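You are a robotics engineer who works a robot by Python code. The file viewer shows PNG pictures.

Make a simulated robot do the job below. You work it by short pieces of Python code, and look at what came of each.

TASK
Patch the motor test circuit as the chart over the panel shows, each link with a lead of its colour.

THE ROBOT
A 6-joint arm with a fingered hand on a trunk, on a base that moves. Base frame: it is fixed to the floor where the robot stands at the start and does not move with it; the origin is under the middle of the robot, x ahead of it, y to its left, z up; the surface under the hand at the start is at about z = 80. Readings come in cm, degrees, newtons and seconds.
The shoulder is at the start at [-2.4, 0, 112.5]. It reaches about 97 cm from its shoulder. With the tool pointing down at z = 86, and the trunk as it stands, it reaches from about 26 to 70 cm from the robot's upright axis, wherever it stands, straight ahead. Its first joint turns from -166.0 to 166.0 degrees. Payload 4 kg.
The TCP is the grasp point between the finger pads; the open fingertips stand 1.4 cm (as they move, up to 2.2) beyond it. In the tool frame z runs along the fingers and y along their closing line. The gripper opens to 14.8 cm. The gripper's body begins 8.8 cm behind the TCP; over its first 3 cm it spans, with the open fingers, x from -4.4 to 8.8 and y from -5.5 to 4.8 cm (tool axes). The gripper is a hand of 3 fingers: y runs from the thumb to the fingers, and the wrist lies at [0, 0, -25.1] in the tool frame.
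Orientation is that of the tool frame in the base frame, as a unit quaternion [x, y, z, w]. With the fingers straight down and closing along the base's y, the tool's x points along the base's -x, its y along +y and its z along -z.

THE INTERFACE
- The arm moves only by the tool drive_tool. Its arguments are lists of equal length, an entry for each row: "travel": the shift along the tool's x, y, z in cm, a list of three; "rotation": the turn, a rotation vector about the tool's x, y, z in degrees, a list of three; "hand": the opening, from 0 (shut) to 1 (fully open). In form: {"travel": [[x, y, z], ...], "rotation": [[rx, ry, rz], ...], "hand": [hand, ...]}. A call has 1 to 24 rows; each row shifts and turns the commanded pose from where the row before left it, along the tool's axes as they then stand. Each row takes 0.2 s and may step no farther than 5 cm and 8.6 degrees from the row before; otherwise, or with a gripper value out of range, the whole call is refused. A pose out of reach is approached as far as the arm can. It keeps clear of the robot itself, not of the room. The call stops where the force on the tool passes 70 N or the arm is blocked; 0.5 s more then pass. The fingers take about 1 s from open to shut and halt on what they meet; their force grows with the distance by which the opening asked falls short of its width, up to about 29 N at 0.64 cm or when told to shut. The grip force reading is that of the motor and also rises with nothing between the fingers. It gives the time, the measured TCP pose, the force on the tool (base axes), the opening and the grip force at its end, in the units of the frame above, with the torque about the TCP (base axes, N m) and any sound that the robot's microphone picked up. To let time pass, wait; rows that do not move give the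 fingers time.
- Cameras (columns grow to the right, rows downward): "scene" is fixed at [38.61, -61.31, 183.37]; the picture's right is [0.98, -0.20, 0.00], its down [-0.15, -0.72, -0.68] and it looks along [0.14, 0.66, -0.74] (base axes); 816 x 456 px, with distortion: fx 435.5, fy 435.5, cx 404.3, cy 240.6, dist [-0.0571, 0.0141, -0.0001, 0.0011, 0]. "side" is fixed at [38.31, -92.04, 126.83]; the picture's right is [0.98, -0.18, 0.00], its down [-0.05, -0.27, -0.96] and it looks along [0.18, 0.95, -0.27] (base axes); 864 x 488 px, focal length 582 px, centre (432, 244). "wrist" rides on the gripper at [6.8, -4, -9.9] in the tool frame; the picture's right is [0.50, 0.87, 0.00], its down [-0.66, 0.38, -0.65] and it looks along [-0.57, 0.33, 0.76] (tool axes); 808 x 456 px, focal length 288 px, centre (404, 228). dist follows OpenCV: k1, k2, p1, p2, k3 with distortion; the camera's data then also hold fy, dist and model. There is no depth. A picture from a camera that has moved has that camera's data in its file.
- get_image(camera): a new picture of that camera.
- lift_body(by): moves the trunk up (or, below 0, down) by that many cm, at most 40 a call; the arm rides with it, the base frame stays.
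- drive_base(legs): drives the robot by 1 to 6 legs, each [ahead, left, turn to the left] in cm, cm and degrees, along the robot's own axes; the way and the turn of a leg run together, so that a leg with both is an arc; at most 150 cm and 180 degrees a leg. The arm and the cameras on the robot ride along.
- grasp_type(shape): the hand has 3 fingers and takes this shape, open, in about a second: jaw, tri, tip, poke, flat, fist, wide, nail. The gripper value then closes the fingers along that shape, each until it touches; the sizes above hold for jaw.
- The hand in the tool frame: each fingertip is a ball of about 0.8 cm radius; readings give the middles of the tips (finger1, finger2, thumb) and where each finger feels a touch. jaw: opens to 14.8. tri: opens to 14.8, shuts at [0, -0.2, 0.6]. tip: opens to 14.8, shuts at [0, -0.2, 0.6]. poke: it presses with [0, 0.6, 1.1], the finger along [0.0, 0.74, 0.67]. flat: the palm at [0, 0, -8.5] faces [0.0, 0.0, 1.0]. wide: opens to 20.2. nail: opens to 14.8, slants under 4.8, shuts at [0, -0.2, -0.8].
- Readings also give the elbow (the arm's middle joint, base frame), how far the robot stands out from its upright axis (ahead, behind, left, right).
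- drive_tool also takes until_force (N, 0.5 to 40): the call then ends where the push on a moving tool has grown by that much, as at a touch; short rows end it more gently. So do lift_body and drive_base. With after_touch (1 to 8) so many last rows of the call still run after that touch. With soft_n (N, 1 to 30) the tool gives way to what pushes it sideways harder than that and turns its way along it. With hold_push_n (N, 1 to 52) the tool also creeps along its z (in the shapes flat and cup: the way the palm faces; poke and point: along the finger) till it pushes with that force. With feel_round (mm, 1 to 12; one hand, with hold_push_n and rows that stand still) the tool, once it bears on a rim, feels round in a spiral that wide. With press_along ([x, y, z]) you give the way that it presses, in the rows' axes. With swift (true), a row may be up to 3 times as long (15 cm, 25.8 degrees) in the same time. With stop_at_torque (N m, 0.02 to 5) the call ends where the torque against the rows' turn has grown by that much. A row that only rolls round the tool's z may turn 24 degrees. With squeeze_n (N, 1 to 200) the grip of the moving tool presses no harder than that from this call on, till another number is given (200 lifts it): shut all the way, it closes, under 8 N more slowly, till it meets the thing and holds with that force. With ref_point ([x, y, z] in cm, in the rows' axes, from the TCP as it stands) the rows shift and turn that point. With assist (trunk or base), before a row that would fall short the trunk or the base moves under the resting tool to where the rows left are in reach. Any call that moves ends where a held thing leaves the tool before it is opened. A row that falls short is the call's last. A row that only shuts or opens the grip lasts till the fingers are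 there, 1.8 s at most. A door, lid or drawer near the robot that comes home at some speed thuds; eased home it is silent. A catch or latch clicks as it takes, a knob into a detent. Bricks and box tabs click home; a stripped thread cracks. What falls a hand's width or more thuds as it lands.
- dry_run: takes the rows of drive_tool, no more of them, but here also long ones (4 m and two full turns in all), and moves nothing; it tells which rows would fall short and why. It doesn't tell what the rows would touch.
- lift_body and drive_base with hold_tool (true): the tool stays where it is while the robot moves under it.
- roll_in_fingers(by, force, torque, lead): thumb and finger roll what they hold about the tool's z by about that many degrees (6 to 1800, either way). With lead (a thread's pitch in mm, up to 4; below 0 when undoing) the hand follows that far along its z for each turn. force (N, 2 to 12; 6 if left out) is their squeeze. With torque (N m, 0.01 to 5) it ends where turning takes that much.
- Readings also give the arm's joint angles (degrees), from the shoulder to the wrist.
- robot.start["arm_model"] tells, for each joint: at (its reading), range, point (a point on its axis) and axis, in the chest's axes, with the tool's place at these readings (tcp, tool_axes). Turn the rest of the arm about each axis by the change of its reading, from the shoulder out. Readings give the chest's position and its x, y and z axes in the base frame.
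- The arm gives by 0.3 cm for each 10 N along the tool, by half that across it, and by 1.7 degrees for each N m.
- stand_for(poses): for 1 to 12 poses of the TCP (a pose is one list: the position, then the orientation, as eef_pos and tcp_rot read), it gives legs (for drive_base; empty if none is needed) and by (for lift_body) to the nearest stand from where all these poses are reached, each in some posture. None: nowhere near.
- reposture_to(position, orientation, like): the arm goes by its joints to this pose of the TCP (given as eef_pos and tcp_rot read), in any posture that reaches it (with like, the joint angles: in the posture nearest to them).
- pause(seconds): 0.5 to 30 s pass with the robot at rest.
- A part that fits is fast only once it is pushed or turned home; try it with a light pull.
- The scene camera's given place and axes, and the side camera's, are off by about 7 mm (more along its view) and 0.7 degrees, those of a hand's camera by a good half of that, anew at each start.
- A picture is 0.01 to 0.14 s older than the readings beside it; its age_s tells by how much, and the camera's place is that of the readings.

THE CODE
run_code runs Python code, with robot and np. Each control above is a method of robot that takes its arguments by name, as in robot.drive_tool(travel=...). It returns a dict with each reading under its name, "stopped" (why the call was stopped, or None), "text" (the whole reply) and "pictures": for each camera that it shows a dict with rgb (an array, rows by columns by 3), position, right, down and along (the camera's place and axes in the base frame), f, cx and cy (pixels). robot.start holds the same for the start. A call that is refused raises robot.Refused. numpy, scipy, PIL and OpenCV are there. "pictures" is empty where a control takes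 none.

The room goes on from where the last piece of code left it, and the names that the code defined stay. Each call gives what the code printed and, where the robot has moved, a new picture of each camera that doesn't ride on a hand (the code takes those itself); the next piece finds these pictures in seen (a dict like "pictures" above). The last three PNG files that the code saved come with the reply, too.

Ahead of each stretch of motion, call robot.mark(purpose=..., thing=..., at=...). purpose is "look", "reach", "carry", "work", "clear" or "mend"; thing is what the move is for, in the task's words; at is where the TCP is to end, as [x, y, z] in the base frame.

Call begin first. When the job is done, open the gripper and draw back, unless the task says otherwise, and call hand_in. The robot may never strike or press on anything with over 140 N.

Request:
begin()

```text
The code runs in /workdir/runs/start0.
t: 0.0
eef_pos: [29.18, 18.53, 123.71]
tcp_rot: [0.0, 1.0, 0.0, 0.0]
contact_force: [-0.1, -0.3, -0.1]
torque: [0.01, 0.03, 0.0]
finger_gap: 14.79
grip_force: 0.1
shape: jaw
fingertips: [[7.04, 4.06, 0.55], [-7.12, 4.12, 0.61], [0.05, -8.17, 0.61]]
joint angles: [-34.9, -9.3, 0.0, 101.4, -4.4, 81.7, -54.7]
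elbow: [0.47, -1.19, 149.85]
trunk travel left (down, up): [-27.5, 4.2]
robot x, y, heading: [-0.09, -0.14, 0.1]
stands out: [37.4, 27.8, 34.5, 26.0]
chest position: [-5.43, 0.01, 112.92]
chest axes: [[0.9912, 0.0, -0.1322], [0.0, 1.0, 0.0], [0.1322, 0.0, 0.9912]]
at 0 s; pictures: scene, side
```

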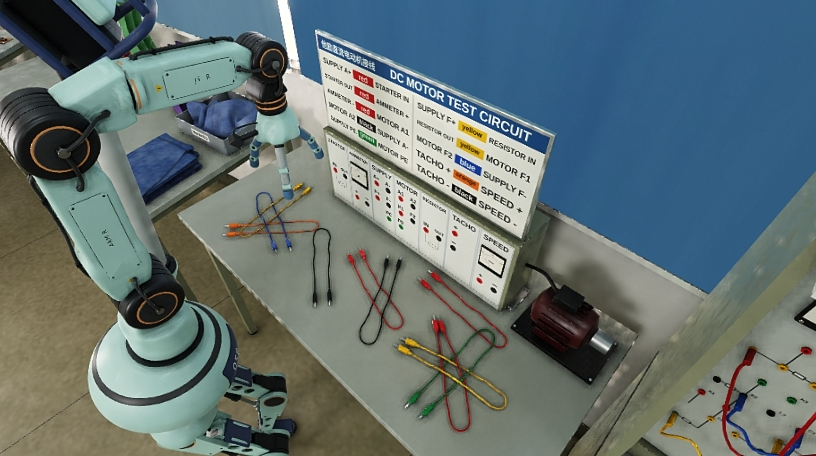

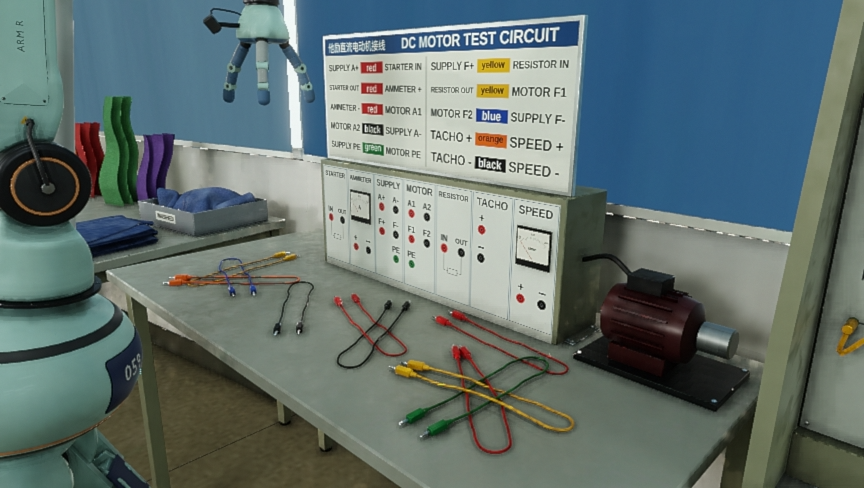

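```python
import cv2, numpy as np, json
from PIL import Image
print({k:(v if k not in('pictures',) else list(v.keys())) for k,v in robot.start.items()})
for k,v in robot.start['pictures'].items():
    print(k,{a:b for a,b in v.items() if a!='rgb'})
w=robot.get_image(camera='wrist')
print(w.keys())
P0=robot.start['pictures']
def sv(name,rgb,box=None,s=1):
    im=Image.fromarray(rgb)
    if box: im=im.crop(box)
    im=im.resize((int(im.width*s),int(im.height*s)),Image.BICUBIC)
    im.save(name)
sv('a.png',P0['scene']['rgb'],(170,150,530,450),4)
sv('b.png',P0['side']['rgb'],(300,0,620,360),4)
sv('c.png',w['pictures']['wrist']['rgb'],None,2)
print({a:b for a,b in w['pictures']['wrist'].items() if a!='rgb'})
```

```text
{'stopped': None, 'text': 't: 0.0\neef_pos: [29.18, 18.53, 123.71]\ntcp_rot: [0.0, 1.0, 0.0, 0.0]\ncontact_force: [-0.1, -0.3, -0.1]\ntorque: [0.01, 0.03, 0.0]\nfinger_gap: 14.79\ngrip_force: 0.1\nshape: jaw\nfingertips: [[7.04, 4.06, 0.55], [-7.12, 4.12, 0.61], [0.05, -8.17, 0.61]]\njoint angles: [-34.9, -9.3, 0.0, 101.4, -4.4, 81.7, -54.7]\nelbow: [0.47, -1.19, 149.85]\ntrunk travel left (down, up): [-27.5, 4.2]\nrobot x, y, heading: [-0.09, -0.14, 0.1]\nstands out: [37.4, 27.8, 34.5, 26.0]\nchest position: [-5.43, 0.01, 112.92]\nchest axes: [[0.9912, 0.0, -0.1322], [0.0, 1.0, 0.0], [0.1322, 0.0, 0.9912]]', 't': 0.0, 'eef_pos': [29.18, 18.53, 123.71], 'tcp_rot': [0.0, 1.0, 0.0, 0.0], 'contact_force': [-0.1, -0.3, -0.1], 'torque': [0.01, 0.03, 0.0], 'finger_gap': 14.79, 'grip_force': 0.1, 'shape': 'jaw', 'fingertips': [[7.04, 4.06, 0.55], [-7.12, 4.12, 0.61], [0.05, -8.17, 0.61]], 'joint angles': [-34.9, -9.3, 0.0, 101.4, -4.4, 81.7, -54.7], 'elbow': [0.47, -1.19, 149.85], 'trunk travel left (down, up)': [-27.5, 4.2], 'robot x, y, heading': [-0.09, -0.14, 0.1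], 'stands out': [37.4, 27.8, 34.5, 26.0], 'chest position': [-5.43, 0.01, 112.92], 'chest axes': [[0.9912, 0.0, -0.1322], [0.0, 1.0, 0.0], [0.1322, 0.0, 0.9912]], 'pictures': ['scene', 'wrist', 'side'], 'arm_model': {'at': [-34.9, -9.32, 0.0, 101.43, -4.39, 81.66, -54.7], 'range': [[-164.0, 164.0], [-84.0, 118.0], [0.0, 0.0], [2.0, 147.0], [-164.0, 164.0], [-115.0, 115.0], [-172.0, 172.0]], 'point': [[3.0, 0.0, -16.75], [3.0, 0.0, 0.0], [1.51, -1.04, 11.08], [1.1, -1.32, 37.56], [10.28, 5.08, 40.95], [29.54, 18.52, 40.09], [30.47, 18.52, 33.15]], 'axis': [[0.0, 0.0, -1.0], [-0.5722, 0.8201, 0.0], [0.0, 0.0, 0.0], [-0.5722, 0.8201, 0.0], [0.8196, 0.5718, -0.0368], [-0.5728, 0.8161, -0.0765], [0.1324, 0.0, -0.9912]], 'slides': [False, False, False, False, False, False, False], 'tcp': [32.86, 18.52, 15.24], 'tool_axes': [[-0.9912, 0.0, -0.1324], [0.0, 1.0, 0.0], [0.1324, 0.0, -0.9912]]}}
scene {'position': array([ 38.61, -61.31, 183.37]), 'right': array([ 0.9788, -0.205 ,  0.    ]), 'down': array([-0.1508, -0.7203, -0.6771]), 'along': array([ 0.1388,  0.6627, -0.7359]), 'f': 435.5, 'cx': 404.3, 'cy': 240.6, 'fy': 435.5, 'dist': array([-0.0571,  0.0141, -0.0001,  0.0011,  0.    ]), 'model': 'radial', 'age_s': 0.107}
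wrist {'position': array([ 22.41,  14.62, 133.75]), 'right': array([-0.4994,  0.8663,  0.001 ]), 'down': array([0.6561, 0.3775, 0.6535]), 'along': array([ 0.5658,  0.327 , -0.7569]), 'f': 288.5, 'cx': 404.0, 'cy': 228.0, 'age_s': 0.025}
side {'position': array([ 38.31, -92.04, 126.83]), 'right': array([ 0.9831, -0.183 ,  0.    ]), 'down': array([-0.0496, -0.2662, -0.9627]), 'along': array([ 0.1762,  0.9464, -0.2707]), 'f': 581.7, 'cx': 432.0, 'cy': 244.0, 'age_s': 0.067}
dict_keys(['stopped', 'text', 'taken', 'pictures'])
{'position': array([ 22.41,  14.62, 133.75]), 'right': array([-0.4994,  0.8663,  0.001 ]), 'down': array([0.6561, 0.3775, 0.6535]), 'along': array([ 0.5658,  0.327 , -0.7569]), 'f': 288.5, 'cx': 404.0, 'cy': 228.0, 'age_s': 0.025}
at 0 s; pictures: a.png, b.png, c.png
```

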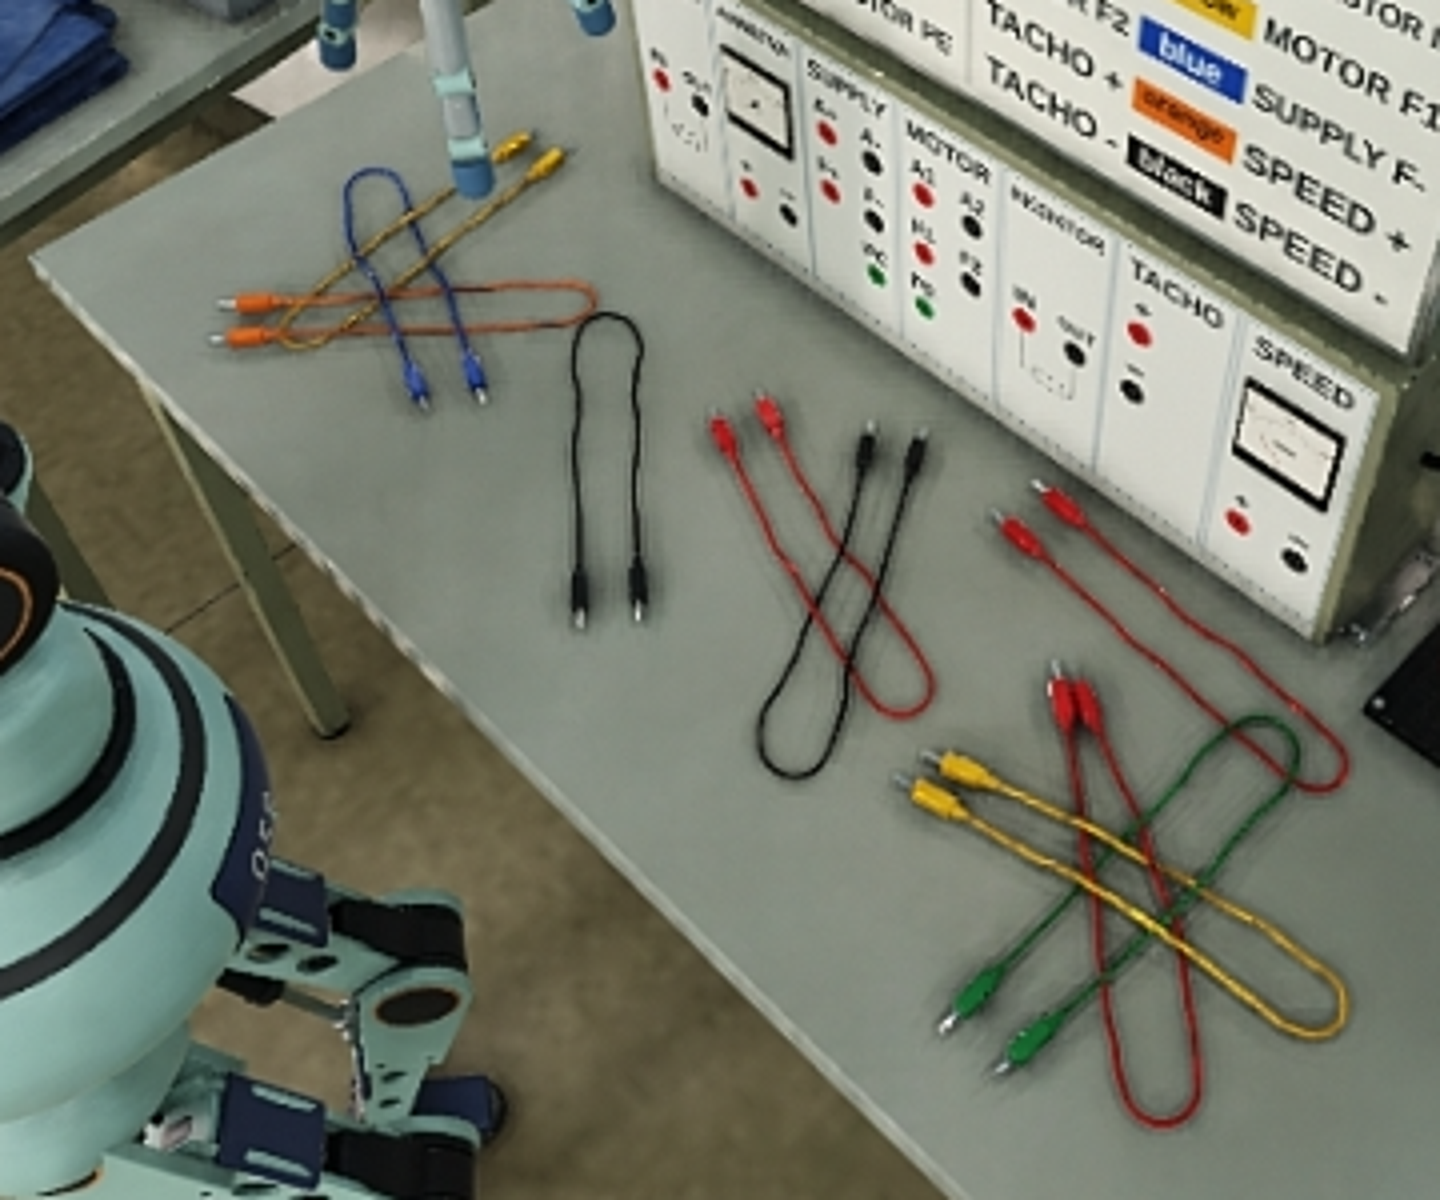

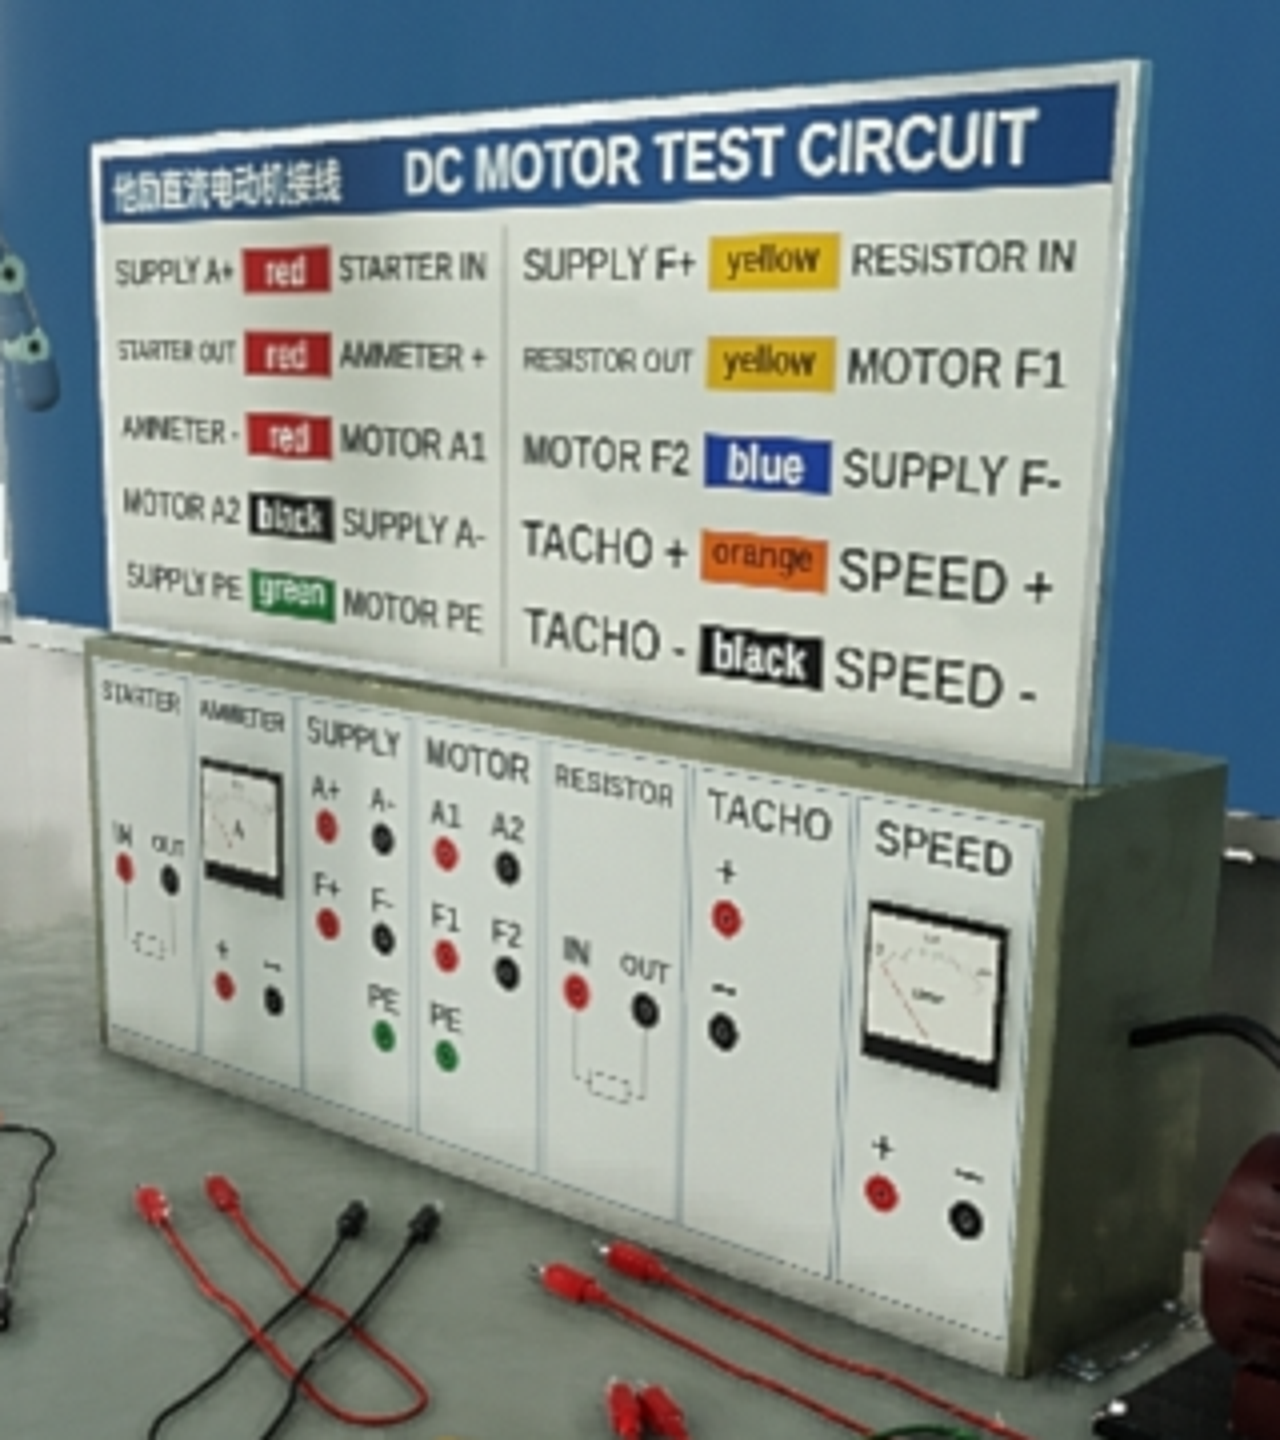

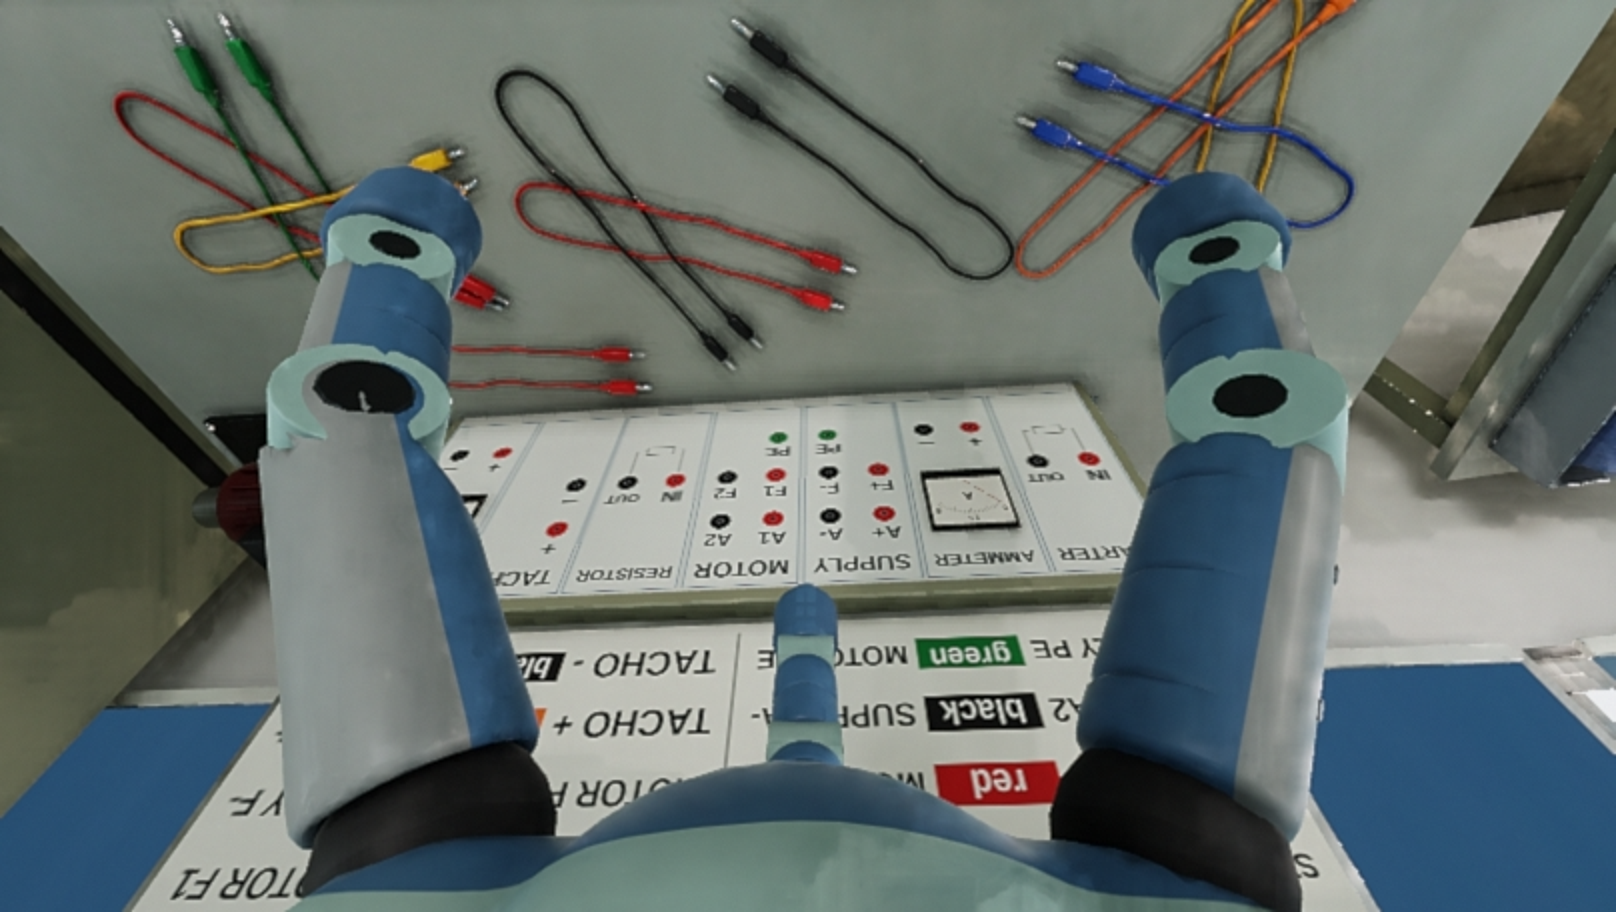

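```python
import time
def grab(cam,n=1):
    acc=None
    for i in range(n):
        p=robot.get_image(camera=cam)['pictures'][cam]
        acc=p['rgb'].astype(np.float32) if acc is None else acc+p['rgb']
    p=dict(p); p['rgb']=np.clip(acc/n+0.5,0,255).astype(np.uint8)
    return p
t=time.time()
A0={c:grab(c,6) for c in ['scene','side','wrist']}
print(time.time()-t)
print(np.abs(A0['wrist']['rgb'].astype(int)-w['pictures']['wrist']['rgb']).mean())
def crop(name,rgb,box,s,grid=10,pts=None):
    x0,y0,x1,y1=box
    # pixel centre coords: pixel i has centre i+0.5 in continuous coords
    im=cv2.resize(rgb[y0:y1,x0:x1],None,fx=s,fy=s,interpolation=cv2.INTER_CUBIC).copy()
    if grid:
        for x in range((x0//grid+1)*grid,x1,grid):
            X=int((x-x0)*s); cv2.line(im,(X,0),(X,8),(255,0,255),1)
            if x%(grid*2)==0: cv2.putText(im,str(x),(X-12,20),0,0.4,(255,0,255),1)
        for y in range((y0//grid+1)*grid,y1,grid):
            Y=int((y-y0)*s); cv2.line(im,(0,Y),(8,Y),(255,0,255),1)
            if y%(grid*2)==0: cv2.putText(im,str(y),(10,Y+4),0,0.4,(255,0,255),1)
    if pts is not None:
        for p in pts:
            X,Y=int(round((p[0]-x0)*s)),int(round((p[1]-y0)*s))
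            cv2.drawMarker(im,(X,Y),(0,255,255),cv2.MARKER_CROSS,9,1)
    Image.fromarray(im).save(name)
crop('a.png',A0['scene']['rgb'],(320,130,520,320),7)
crop('b.png',A0['side']['rgb'],(315,155,575,350),5)
crop('c.png',A0['wrist']['rgb'],(215,180,585,310),4)
```

```text
16.168179273605347
8.736266718777141
at 0 s; pictures: a.png, b.png, c.png
```

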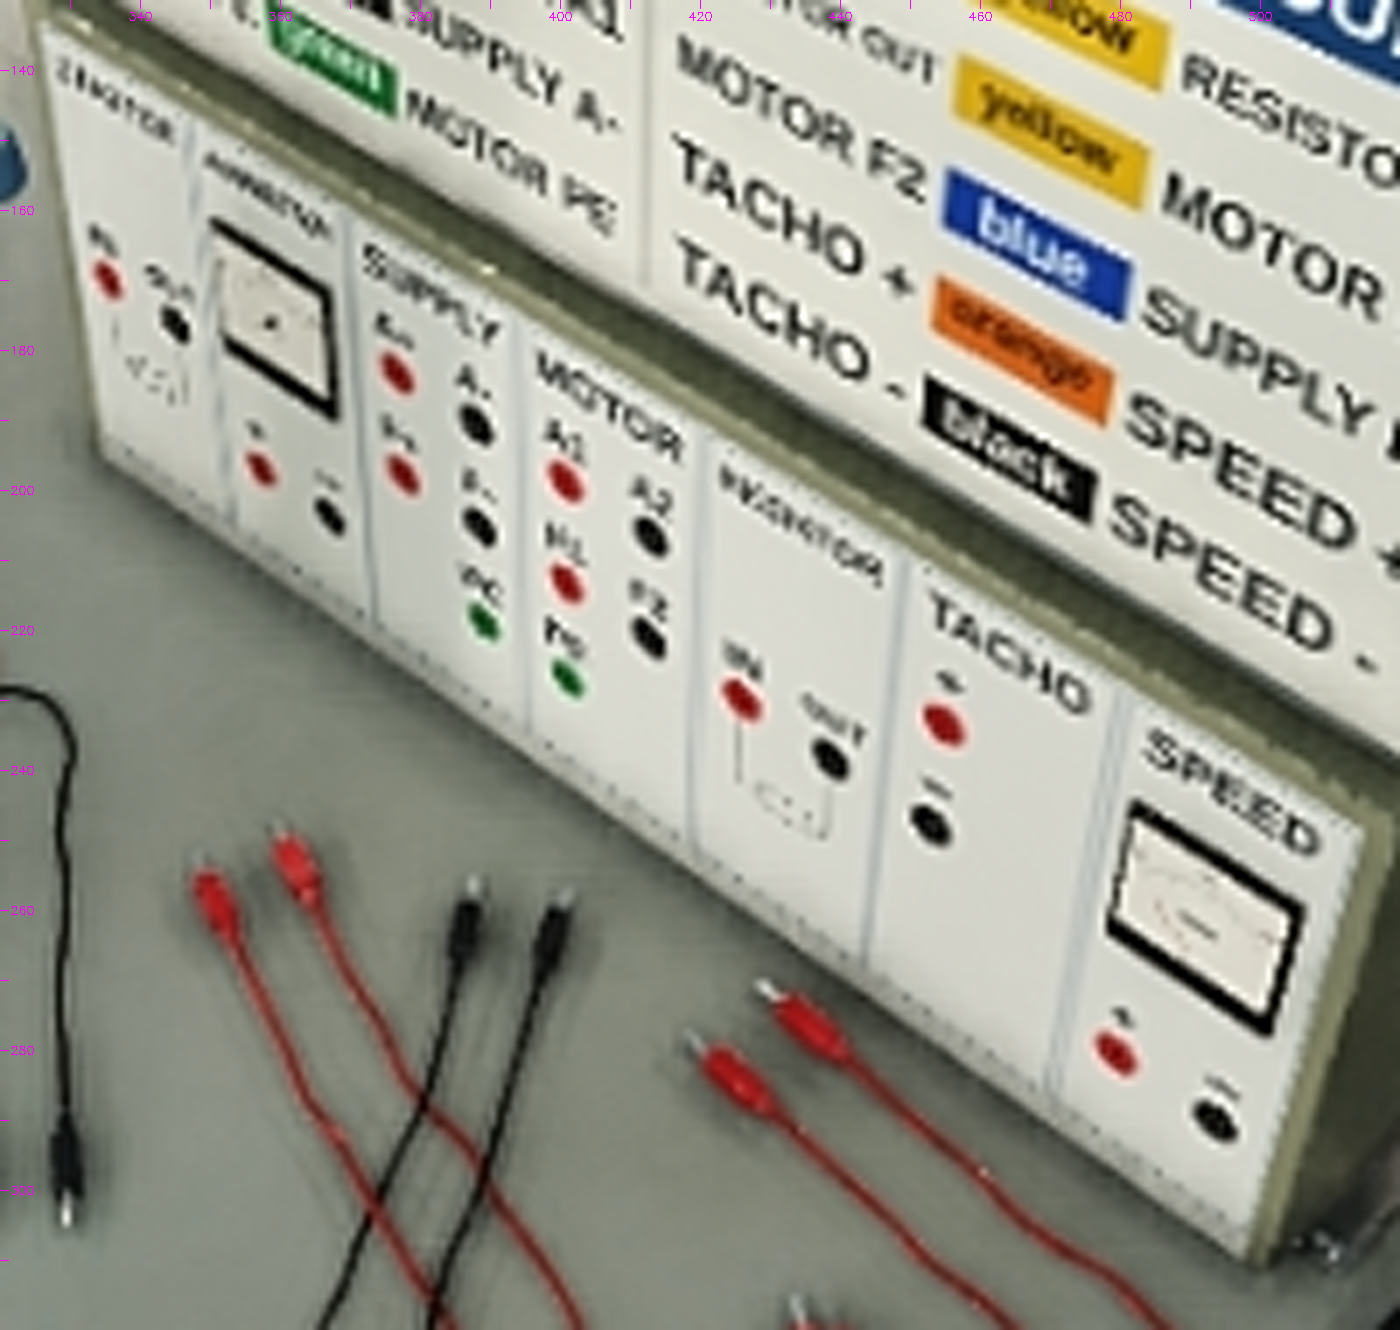

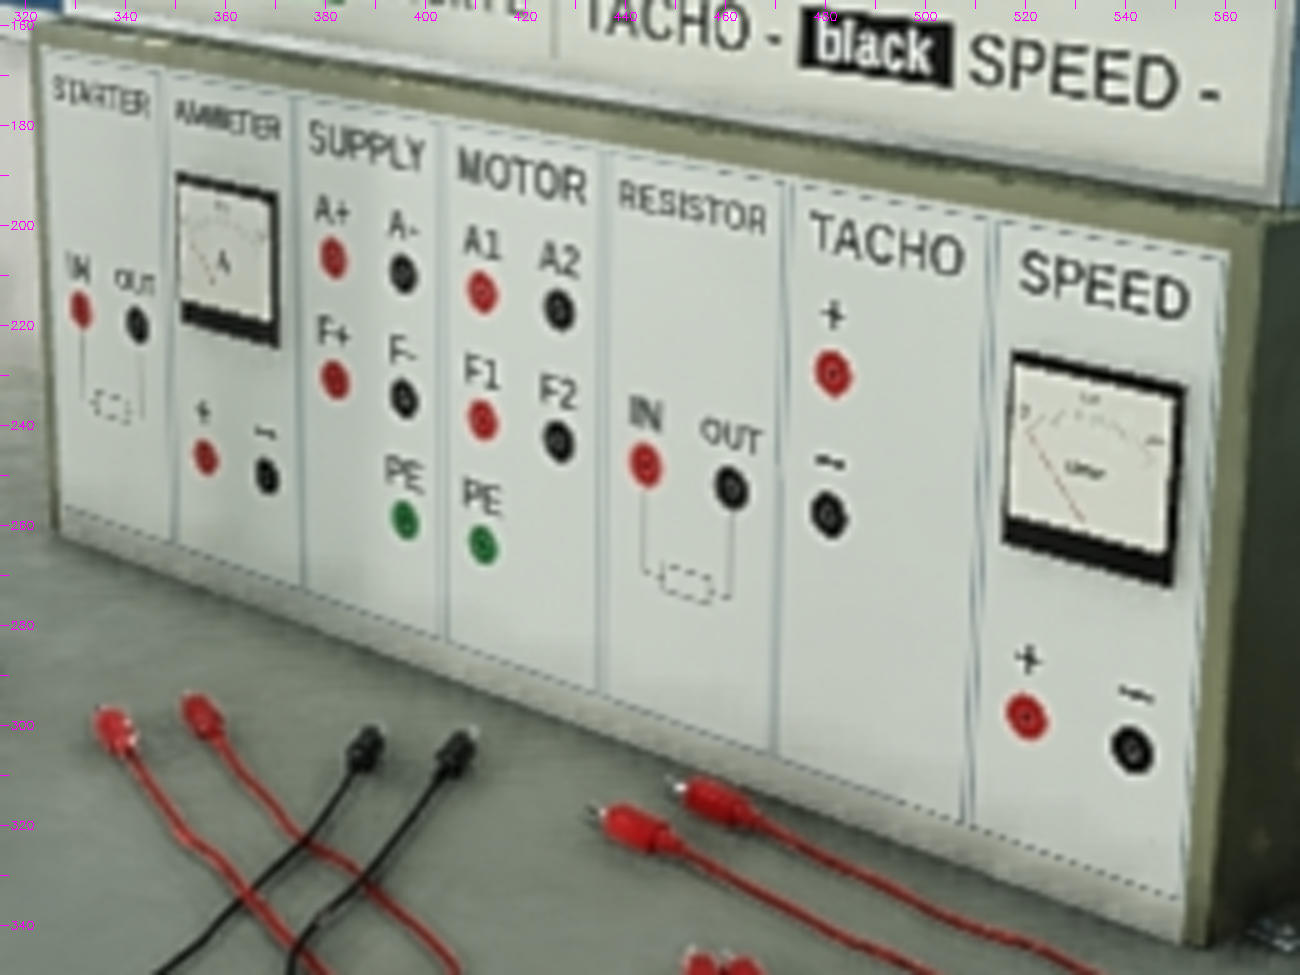

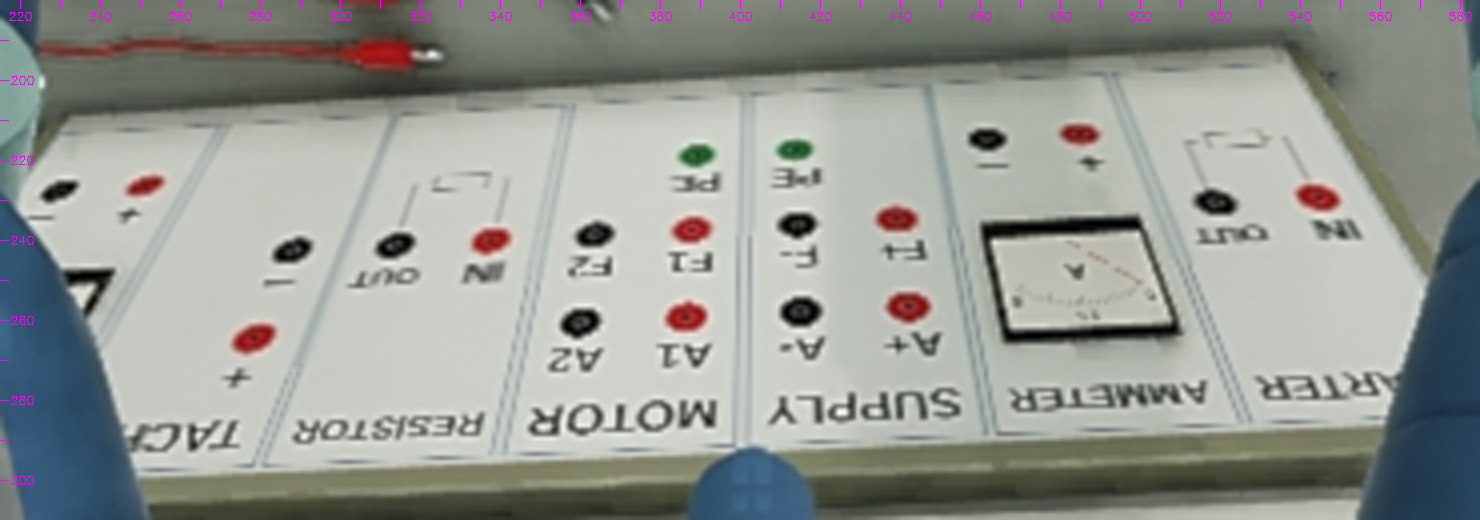

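```python
from scipy.optimize import least_squares
from scipy.spatial.transform import Rotation as Rot
names=['ST_IN','ST_OUT','AM+','AM-','A+','A-','F+','F-','SPE','A1','A2','F1','F2','MPE','R_IN','R_OUT','T+','T-','SP+','SP-']
raw={'scene':([(107,280),(175,325),(261,469),(330,516),(397,373),(477,425),(403,475),(480,526),(484,621),(566,482),(651,537),(567,583),(649,638),(567,679),(742,700),(831,759),(944,725),(931,826),(1116,1054),(1215,1121)],(320,130),7),
'side':([(80,310),(137,326),(205,457),(267,476),(333,258),(403,274),(335,380),(404,398),(405,520),(482,292),(560,310),(483,420),(559,442),(483,545),(645,465),(731,488),(832,373),(829,515),(1026,717),(1132,749)],(315,155),5),
'wrist':([(1318,198),(1216,202),(1079,134),(987,139),(908,307),(801,312),(897,219),(797,225),(795,150),(686,317),(580,323),(692,230),(595,234),(697,155),(491,241),(395,245),(253,339),(292,250),(145,186),(59,190)],(215,180),4)}
def blob(rgb,p,r=7):
    # centre of a dark/coloured blob on light ground; continuous coords (pixel centre = i+0.5)
    x,y=int(p[0]),int(p[1])
    sub=rgb[y-r:y+r+1,x-r:x+r+1].astype(np.float32)
    S=6
    up=cv2.resize(sub,None,fx=S,fy=S,interpolation=cv2.INTER_CUBIC)
    g=up.min(2)
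    bg=np.percentile(g,85); fg=np.percentile(g[(r-2)*S:(r+3)*S,(r-2)*S:(r+3)*S],25)
    m=(g<(bg+fg)/2).astype(np.uint8)
    n,lab,st,ce=cv2.connectedComponentsWithStats(m)
    c0=np.array([(p[0]-(x-r))*S,(p[1]-(y-r))*S])
    best=min([i for i in range(1,n) if st[i,4]>30],key=lambda i:np.linalg.norm(ce[i]-c0))
    cnt=max(cv2.findContours((lab==best).astype(np.uint8),cv2.RETR_EXTERNAL,cv2.CHAIN_APPROX_NONE)[0],key=len)
    M=cv2.moments(cnt)
    return np.array([(M['m10']/M['m00']+0.5)/S+x-r,(M['m01']/M['m00']+0.5)/S+y-r])
obs0={}
for c,(pts,o,s) in raw.items():
    obs0[c]=np.array([blob(A0[c]['rgb'],np.array(p)/s+o) for p in pts])
    print(c,np.round(obs0[c]-(np.array(pts)/s+o),1).T)
def camR(p): 
    R=np.array([p['right'],p['down'],p['along']],float).T
    U,_,V=np.linalg.svd(R); return U@V
def proj(p,X):
    X=np.atleast_2d(X); q=(X-p['position'])@camR(p)
    x,y=q[:,0]/q[:,2],q[:,1]/q[:,2]
    if 'dist' in p:
        k1,k2,p1,p2,k3=p['dist']; r2=x*x+y*y; f=1+k1*r2+k2*r2*r2+k3*r2**3
        x,y=x*f+2*p1*x*y+p2*(r2+2*x*x), y*f+p1*(r2+2*y*y)+2*p2*x*y
    return np.c_[p['f']*x+p['cx'],p.get('fy',p['f'])*y+p['cy']]
def ray(p,uv):
    x=(uv[0]-p['cx'])/p['f']; y=(uv[1]-p['cy'])/p.get('fy',p['f'])
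    if 'dist' in p:
        x,y=cv2.undistortPoints(np.array([[[x,y]]],float),np.eye(3),np.array(p['dist']))[0,0]
    d=camR(p)@np.array([x,y,1.]); return d/np.linalg.norm(d)
def tri(ps,uvs):
    A=np.zeros((3,3));b=np.zeros(3)
    for p,uv in zip(ps,uvs):
        d=ray(p,uv);M=np.eye(3)-np.outer(d,d);A+=M;b+=M@p['position']
    return np.linalg.solve(A,b)
def onz(p,uv,z):
    d=ray(p,uv); return p['position']+d*(z-p['position'][2])/d[2]
cams=['scene','side','wrist']
X0=np.array([tri([A0[c] for c in cams],[obs0[c][i] for c in cams]) for i in range(20)])
np.set_printoptions(suppress=True,linewidth=160,precision=2)
for n,x in zip(names,X0): print(n,x)
for c in cams: print(c,(proj(A0[c],X0)-obs0[c]).mean(0))
```

```text
scene [[ 0.2  0.1  0.1  0.   0.  -0.1  0.1  0.  -0.1 -0.   0.  -0.   0.   0.1
   0.   0.  -0.   0.   0.   0. ]
 [ 0.  -0.   0.1  0.1  0.1 -0.   0.   0.1  0.2  0.  -0.   0.1  0.  -0.
   0.   0.1  0.  -0.1  0.   0.1]]
side [[ 0.2  0.1  0.2  0.   0.1  0.1  0.1  0.   0.   0.1 -0.1 -0.   0.   0.
   0.2  0.1  0.2 -0.   0.2  0.1]
 [ 0.  -0.1  0.1  0.1  0.   0.  -0.   0.2  0.1  0.1  0.1  0.1 -0.1  0.1
   0.   0.1  0.1  0.   0.   0.3]]
wrist [[ 0.  -0.1  0.2  0.1  0.1  0.   0.   0.2  0.   0.1  0.1  0.  -0.   0.
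  -0.   0.1  0.3  0.2  0.1  0.1]
 [-0.   0.2  0.1  0.2  0.1  0.   0.1  0.   0.   0.1 -0.   0.   0.3  0.2
  -0.   0.2 -0.1  0.3  0.   0.3]]
ST_IN [39.73 55.01 93.42]
ST_OUT [42.42 51.14 93.37]
AM+ [45.39 47.04 87.48]
AM- [48.06 43.21 87.45]
A+ [51.04 38.96 98.92]
A- [53.76 35.09 98.86]
F+ [51.02 38.98 93.14]
F- [53.74 35.09 93.09]
SPE [53.73 35.1  87.32]
A1 [56.71 30.91 98.78]
A2 [59.44 26.99 98.75]
F1 [56.71 30.91 93.  ]
F2 [59.43 27.02 92.95]
MPE [56.7  30.93 87.22]
R_IN [62.39 22.8  92.9 ]
R_OUT [65.13 18.87 92.84]
T+ [68.12 14.62 98.58]
T- [68.09 14.63 92.8 ]
SP+ [73.79  6.44 86.91]
SP- [76.52  2.48 86.89]
scene [-0.63  0.56]
side [0.54 0.07]
wrist [0.2  0.94]
at 0 s; pictures: none, as the robot has not moved
```

```python
crop('a.png',A0['wrist']['rgb'],(330,0,600,200),6)
crop('b.png',A0['side']['rgb'],(370,290,600,470),7)
crop('c.png',A0['scene']['rgb'],(380,255,520,440),8)
```

```text
at 0 s; pictures: a.png, b.png, c.png
```

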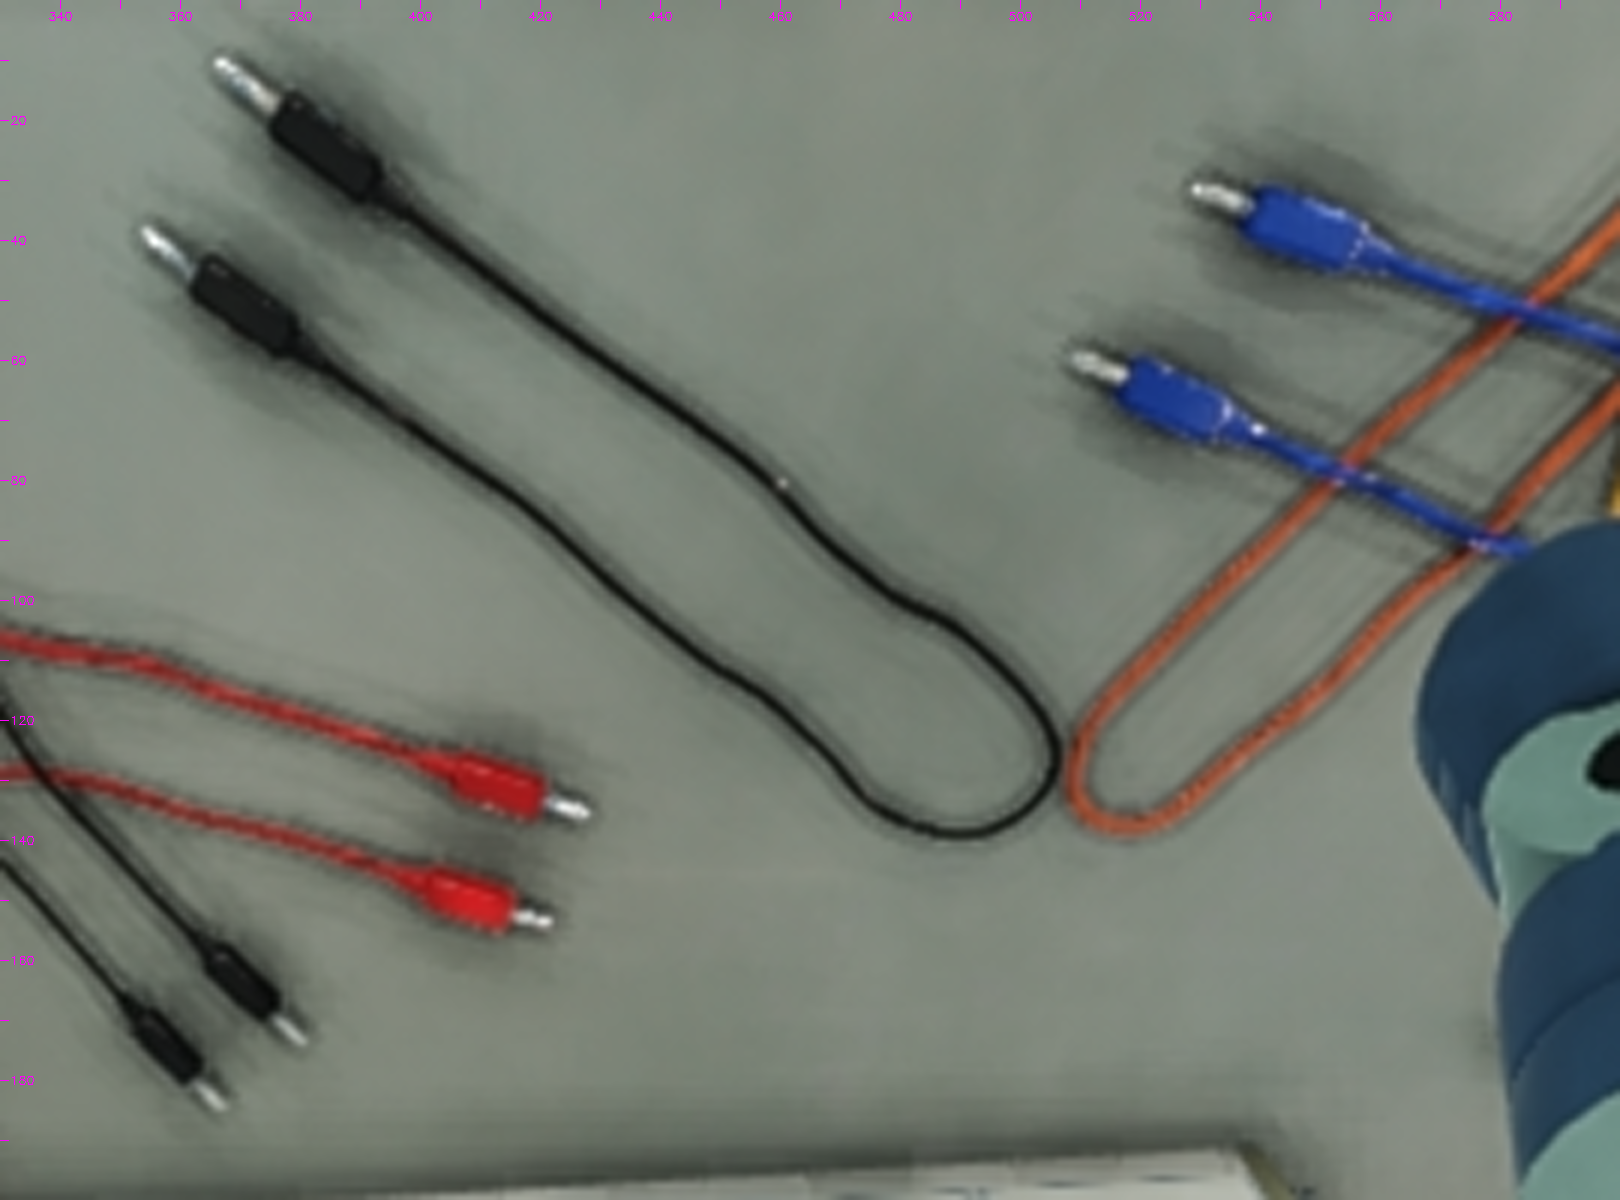

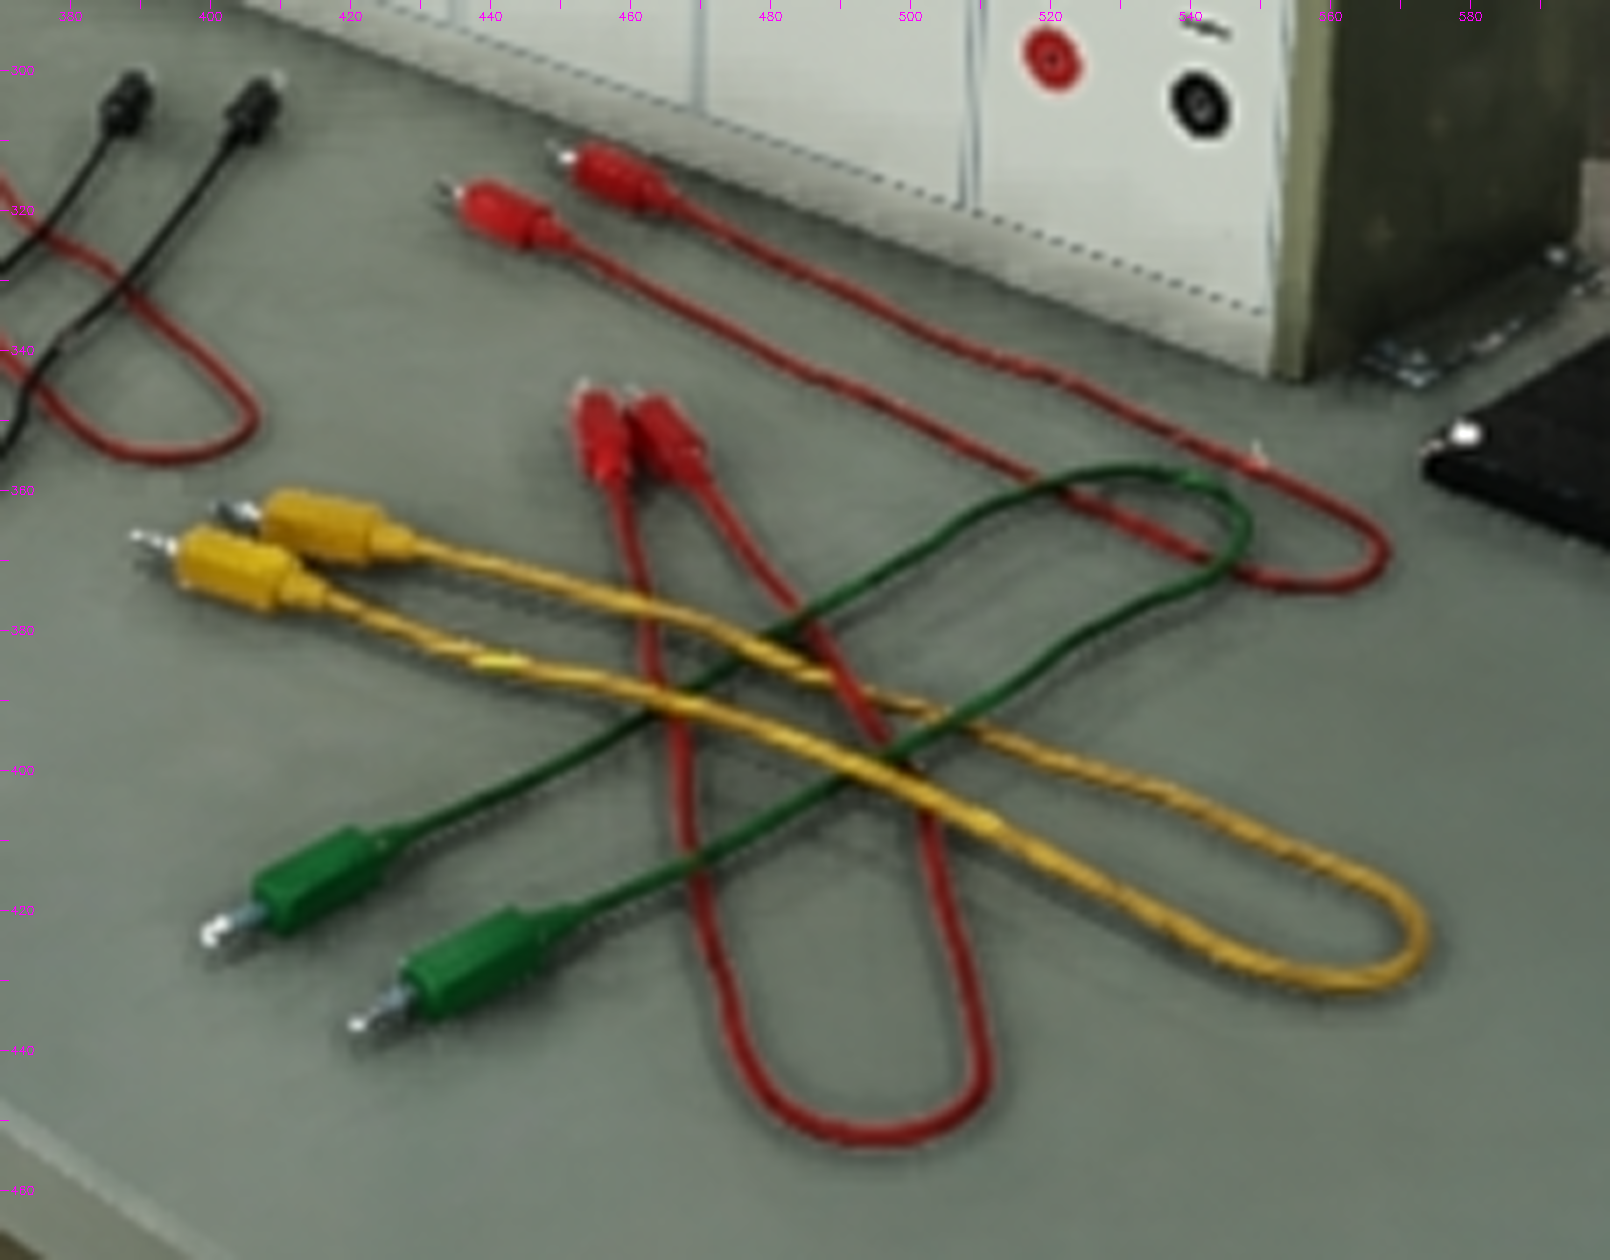

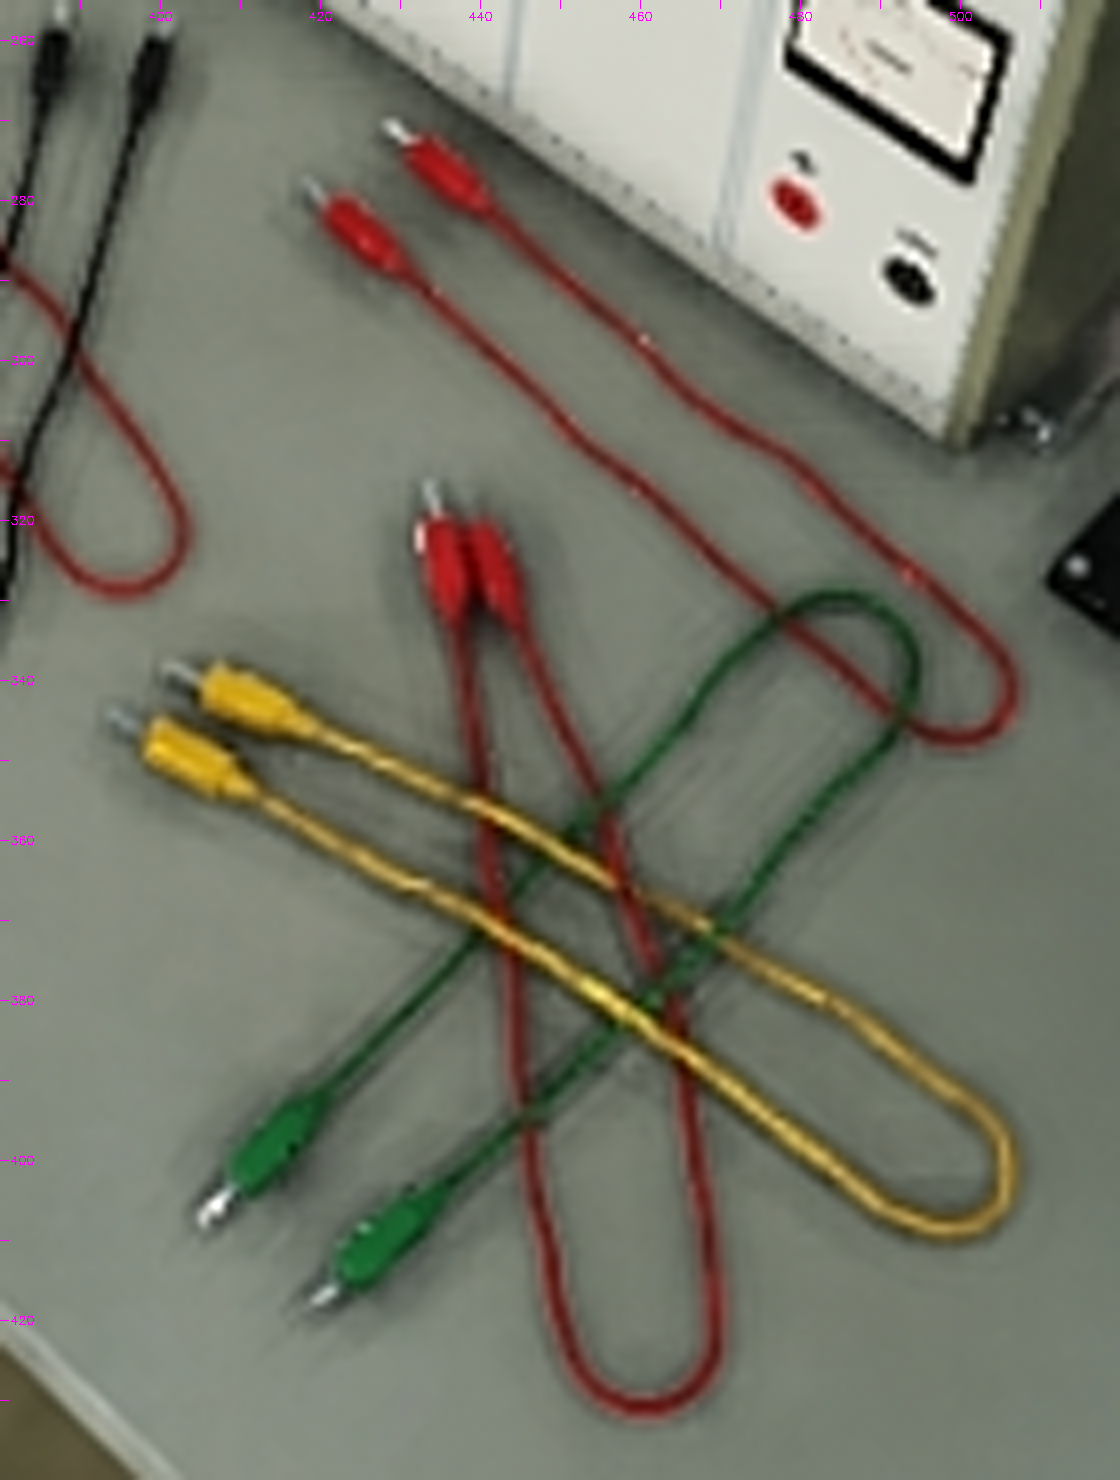

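```python
crop('a.png',A0['scene']['rgb'],(210,170,350,315),10)
crop('b.png',A0['side']['rgb'],(150,235,420,375),6)
crop('c.png',A0['wrist']['rgb'],(40,0,340,210),5)
```

```text
at 0 s; pictures: a.png, b.png, c.png
```

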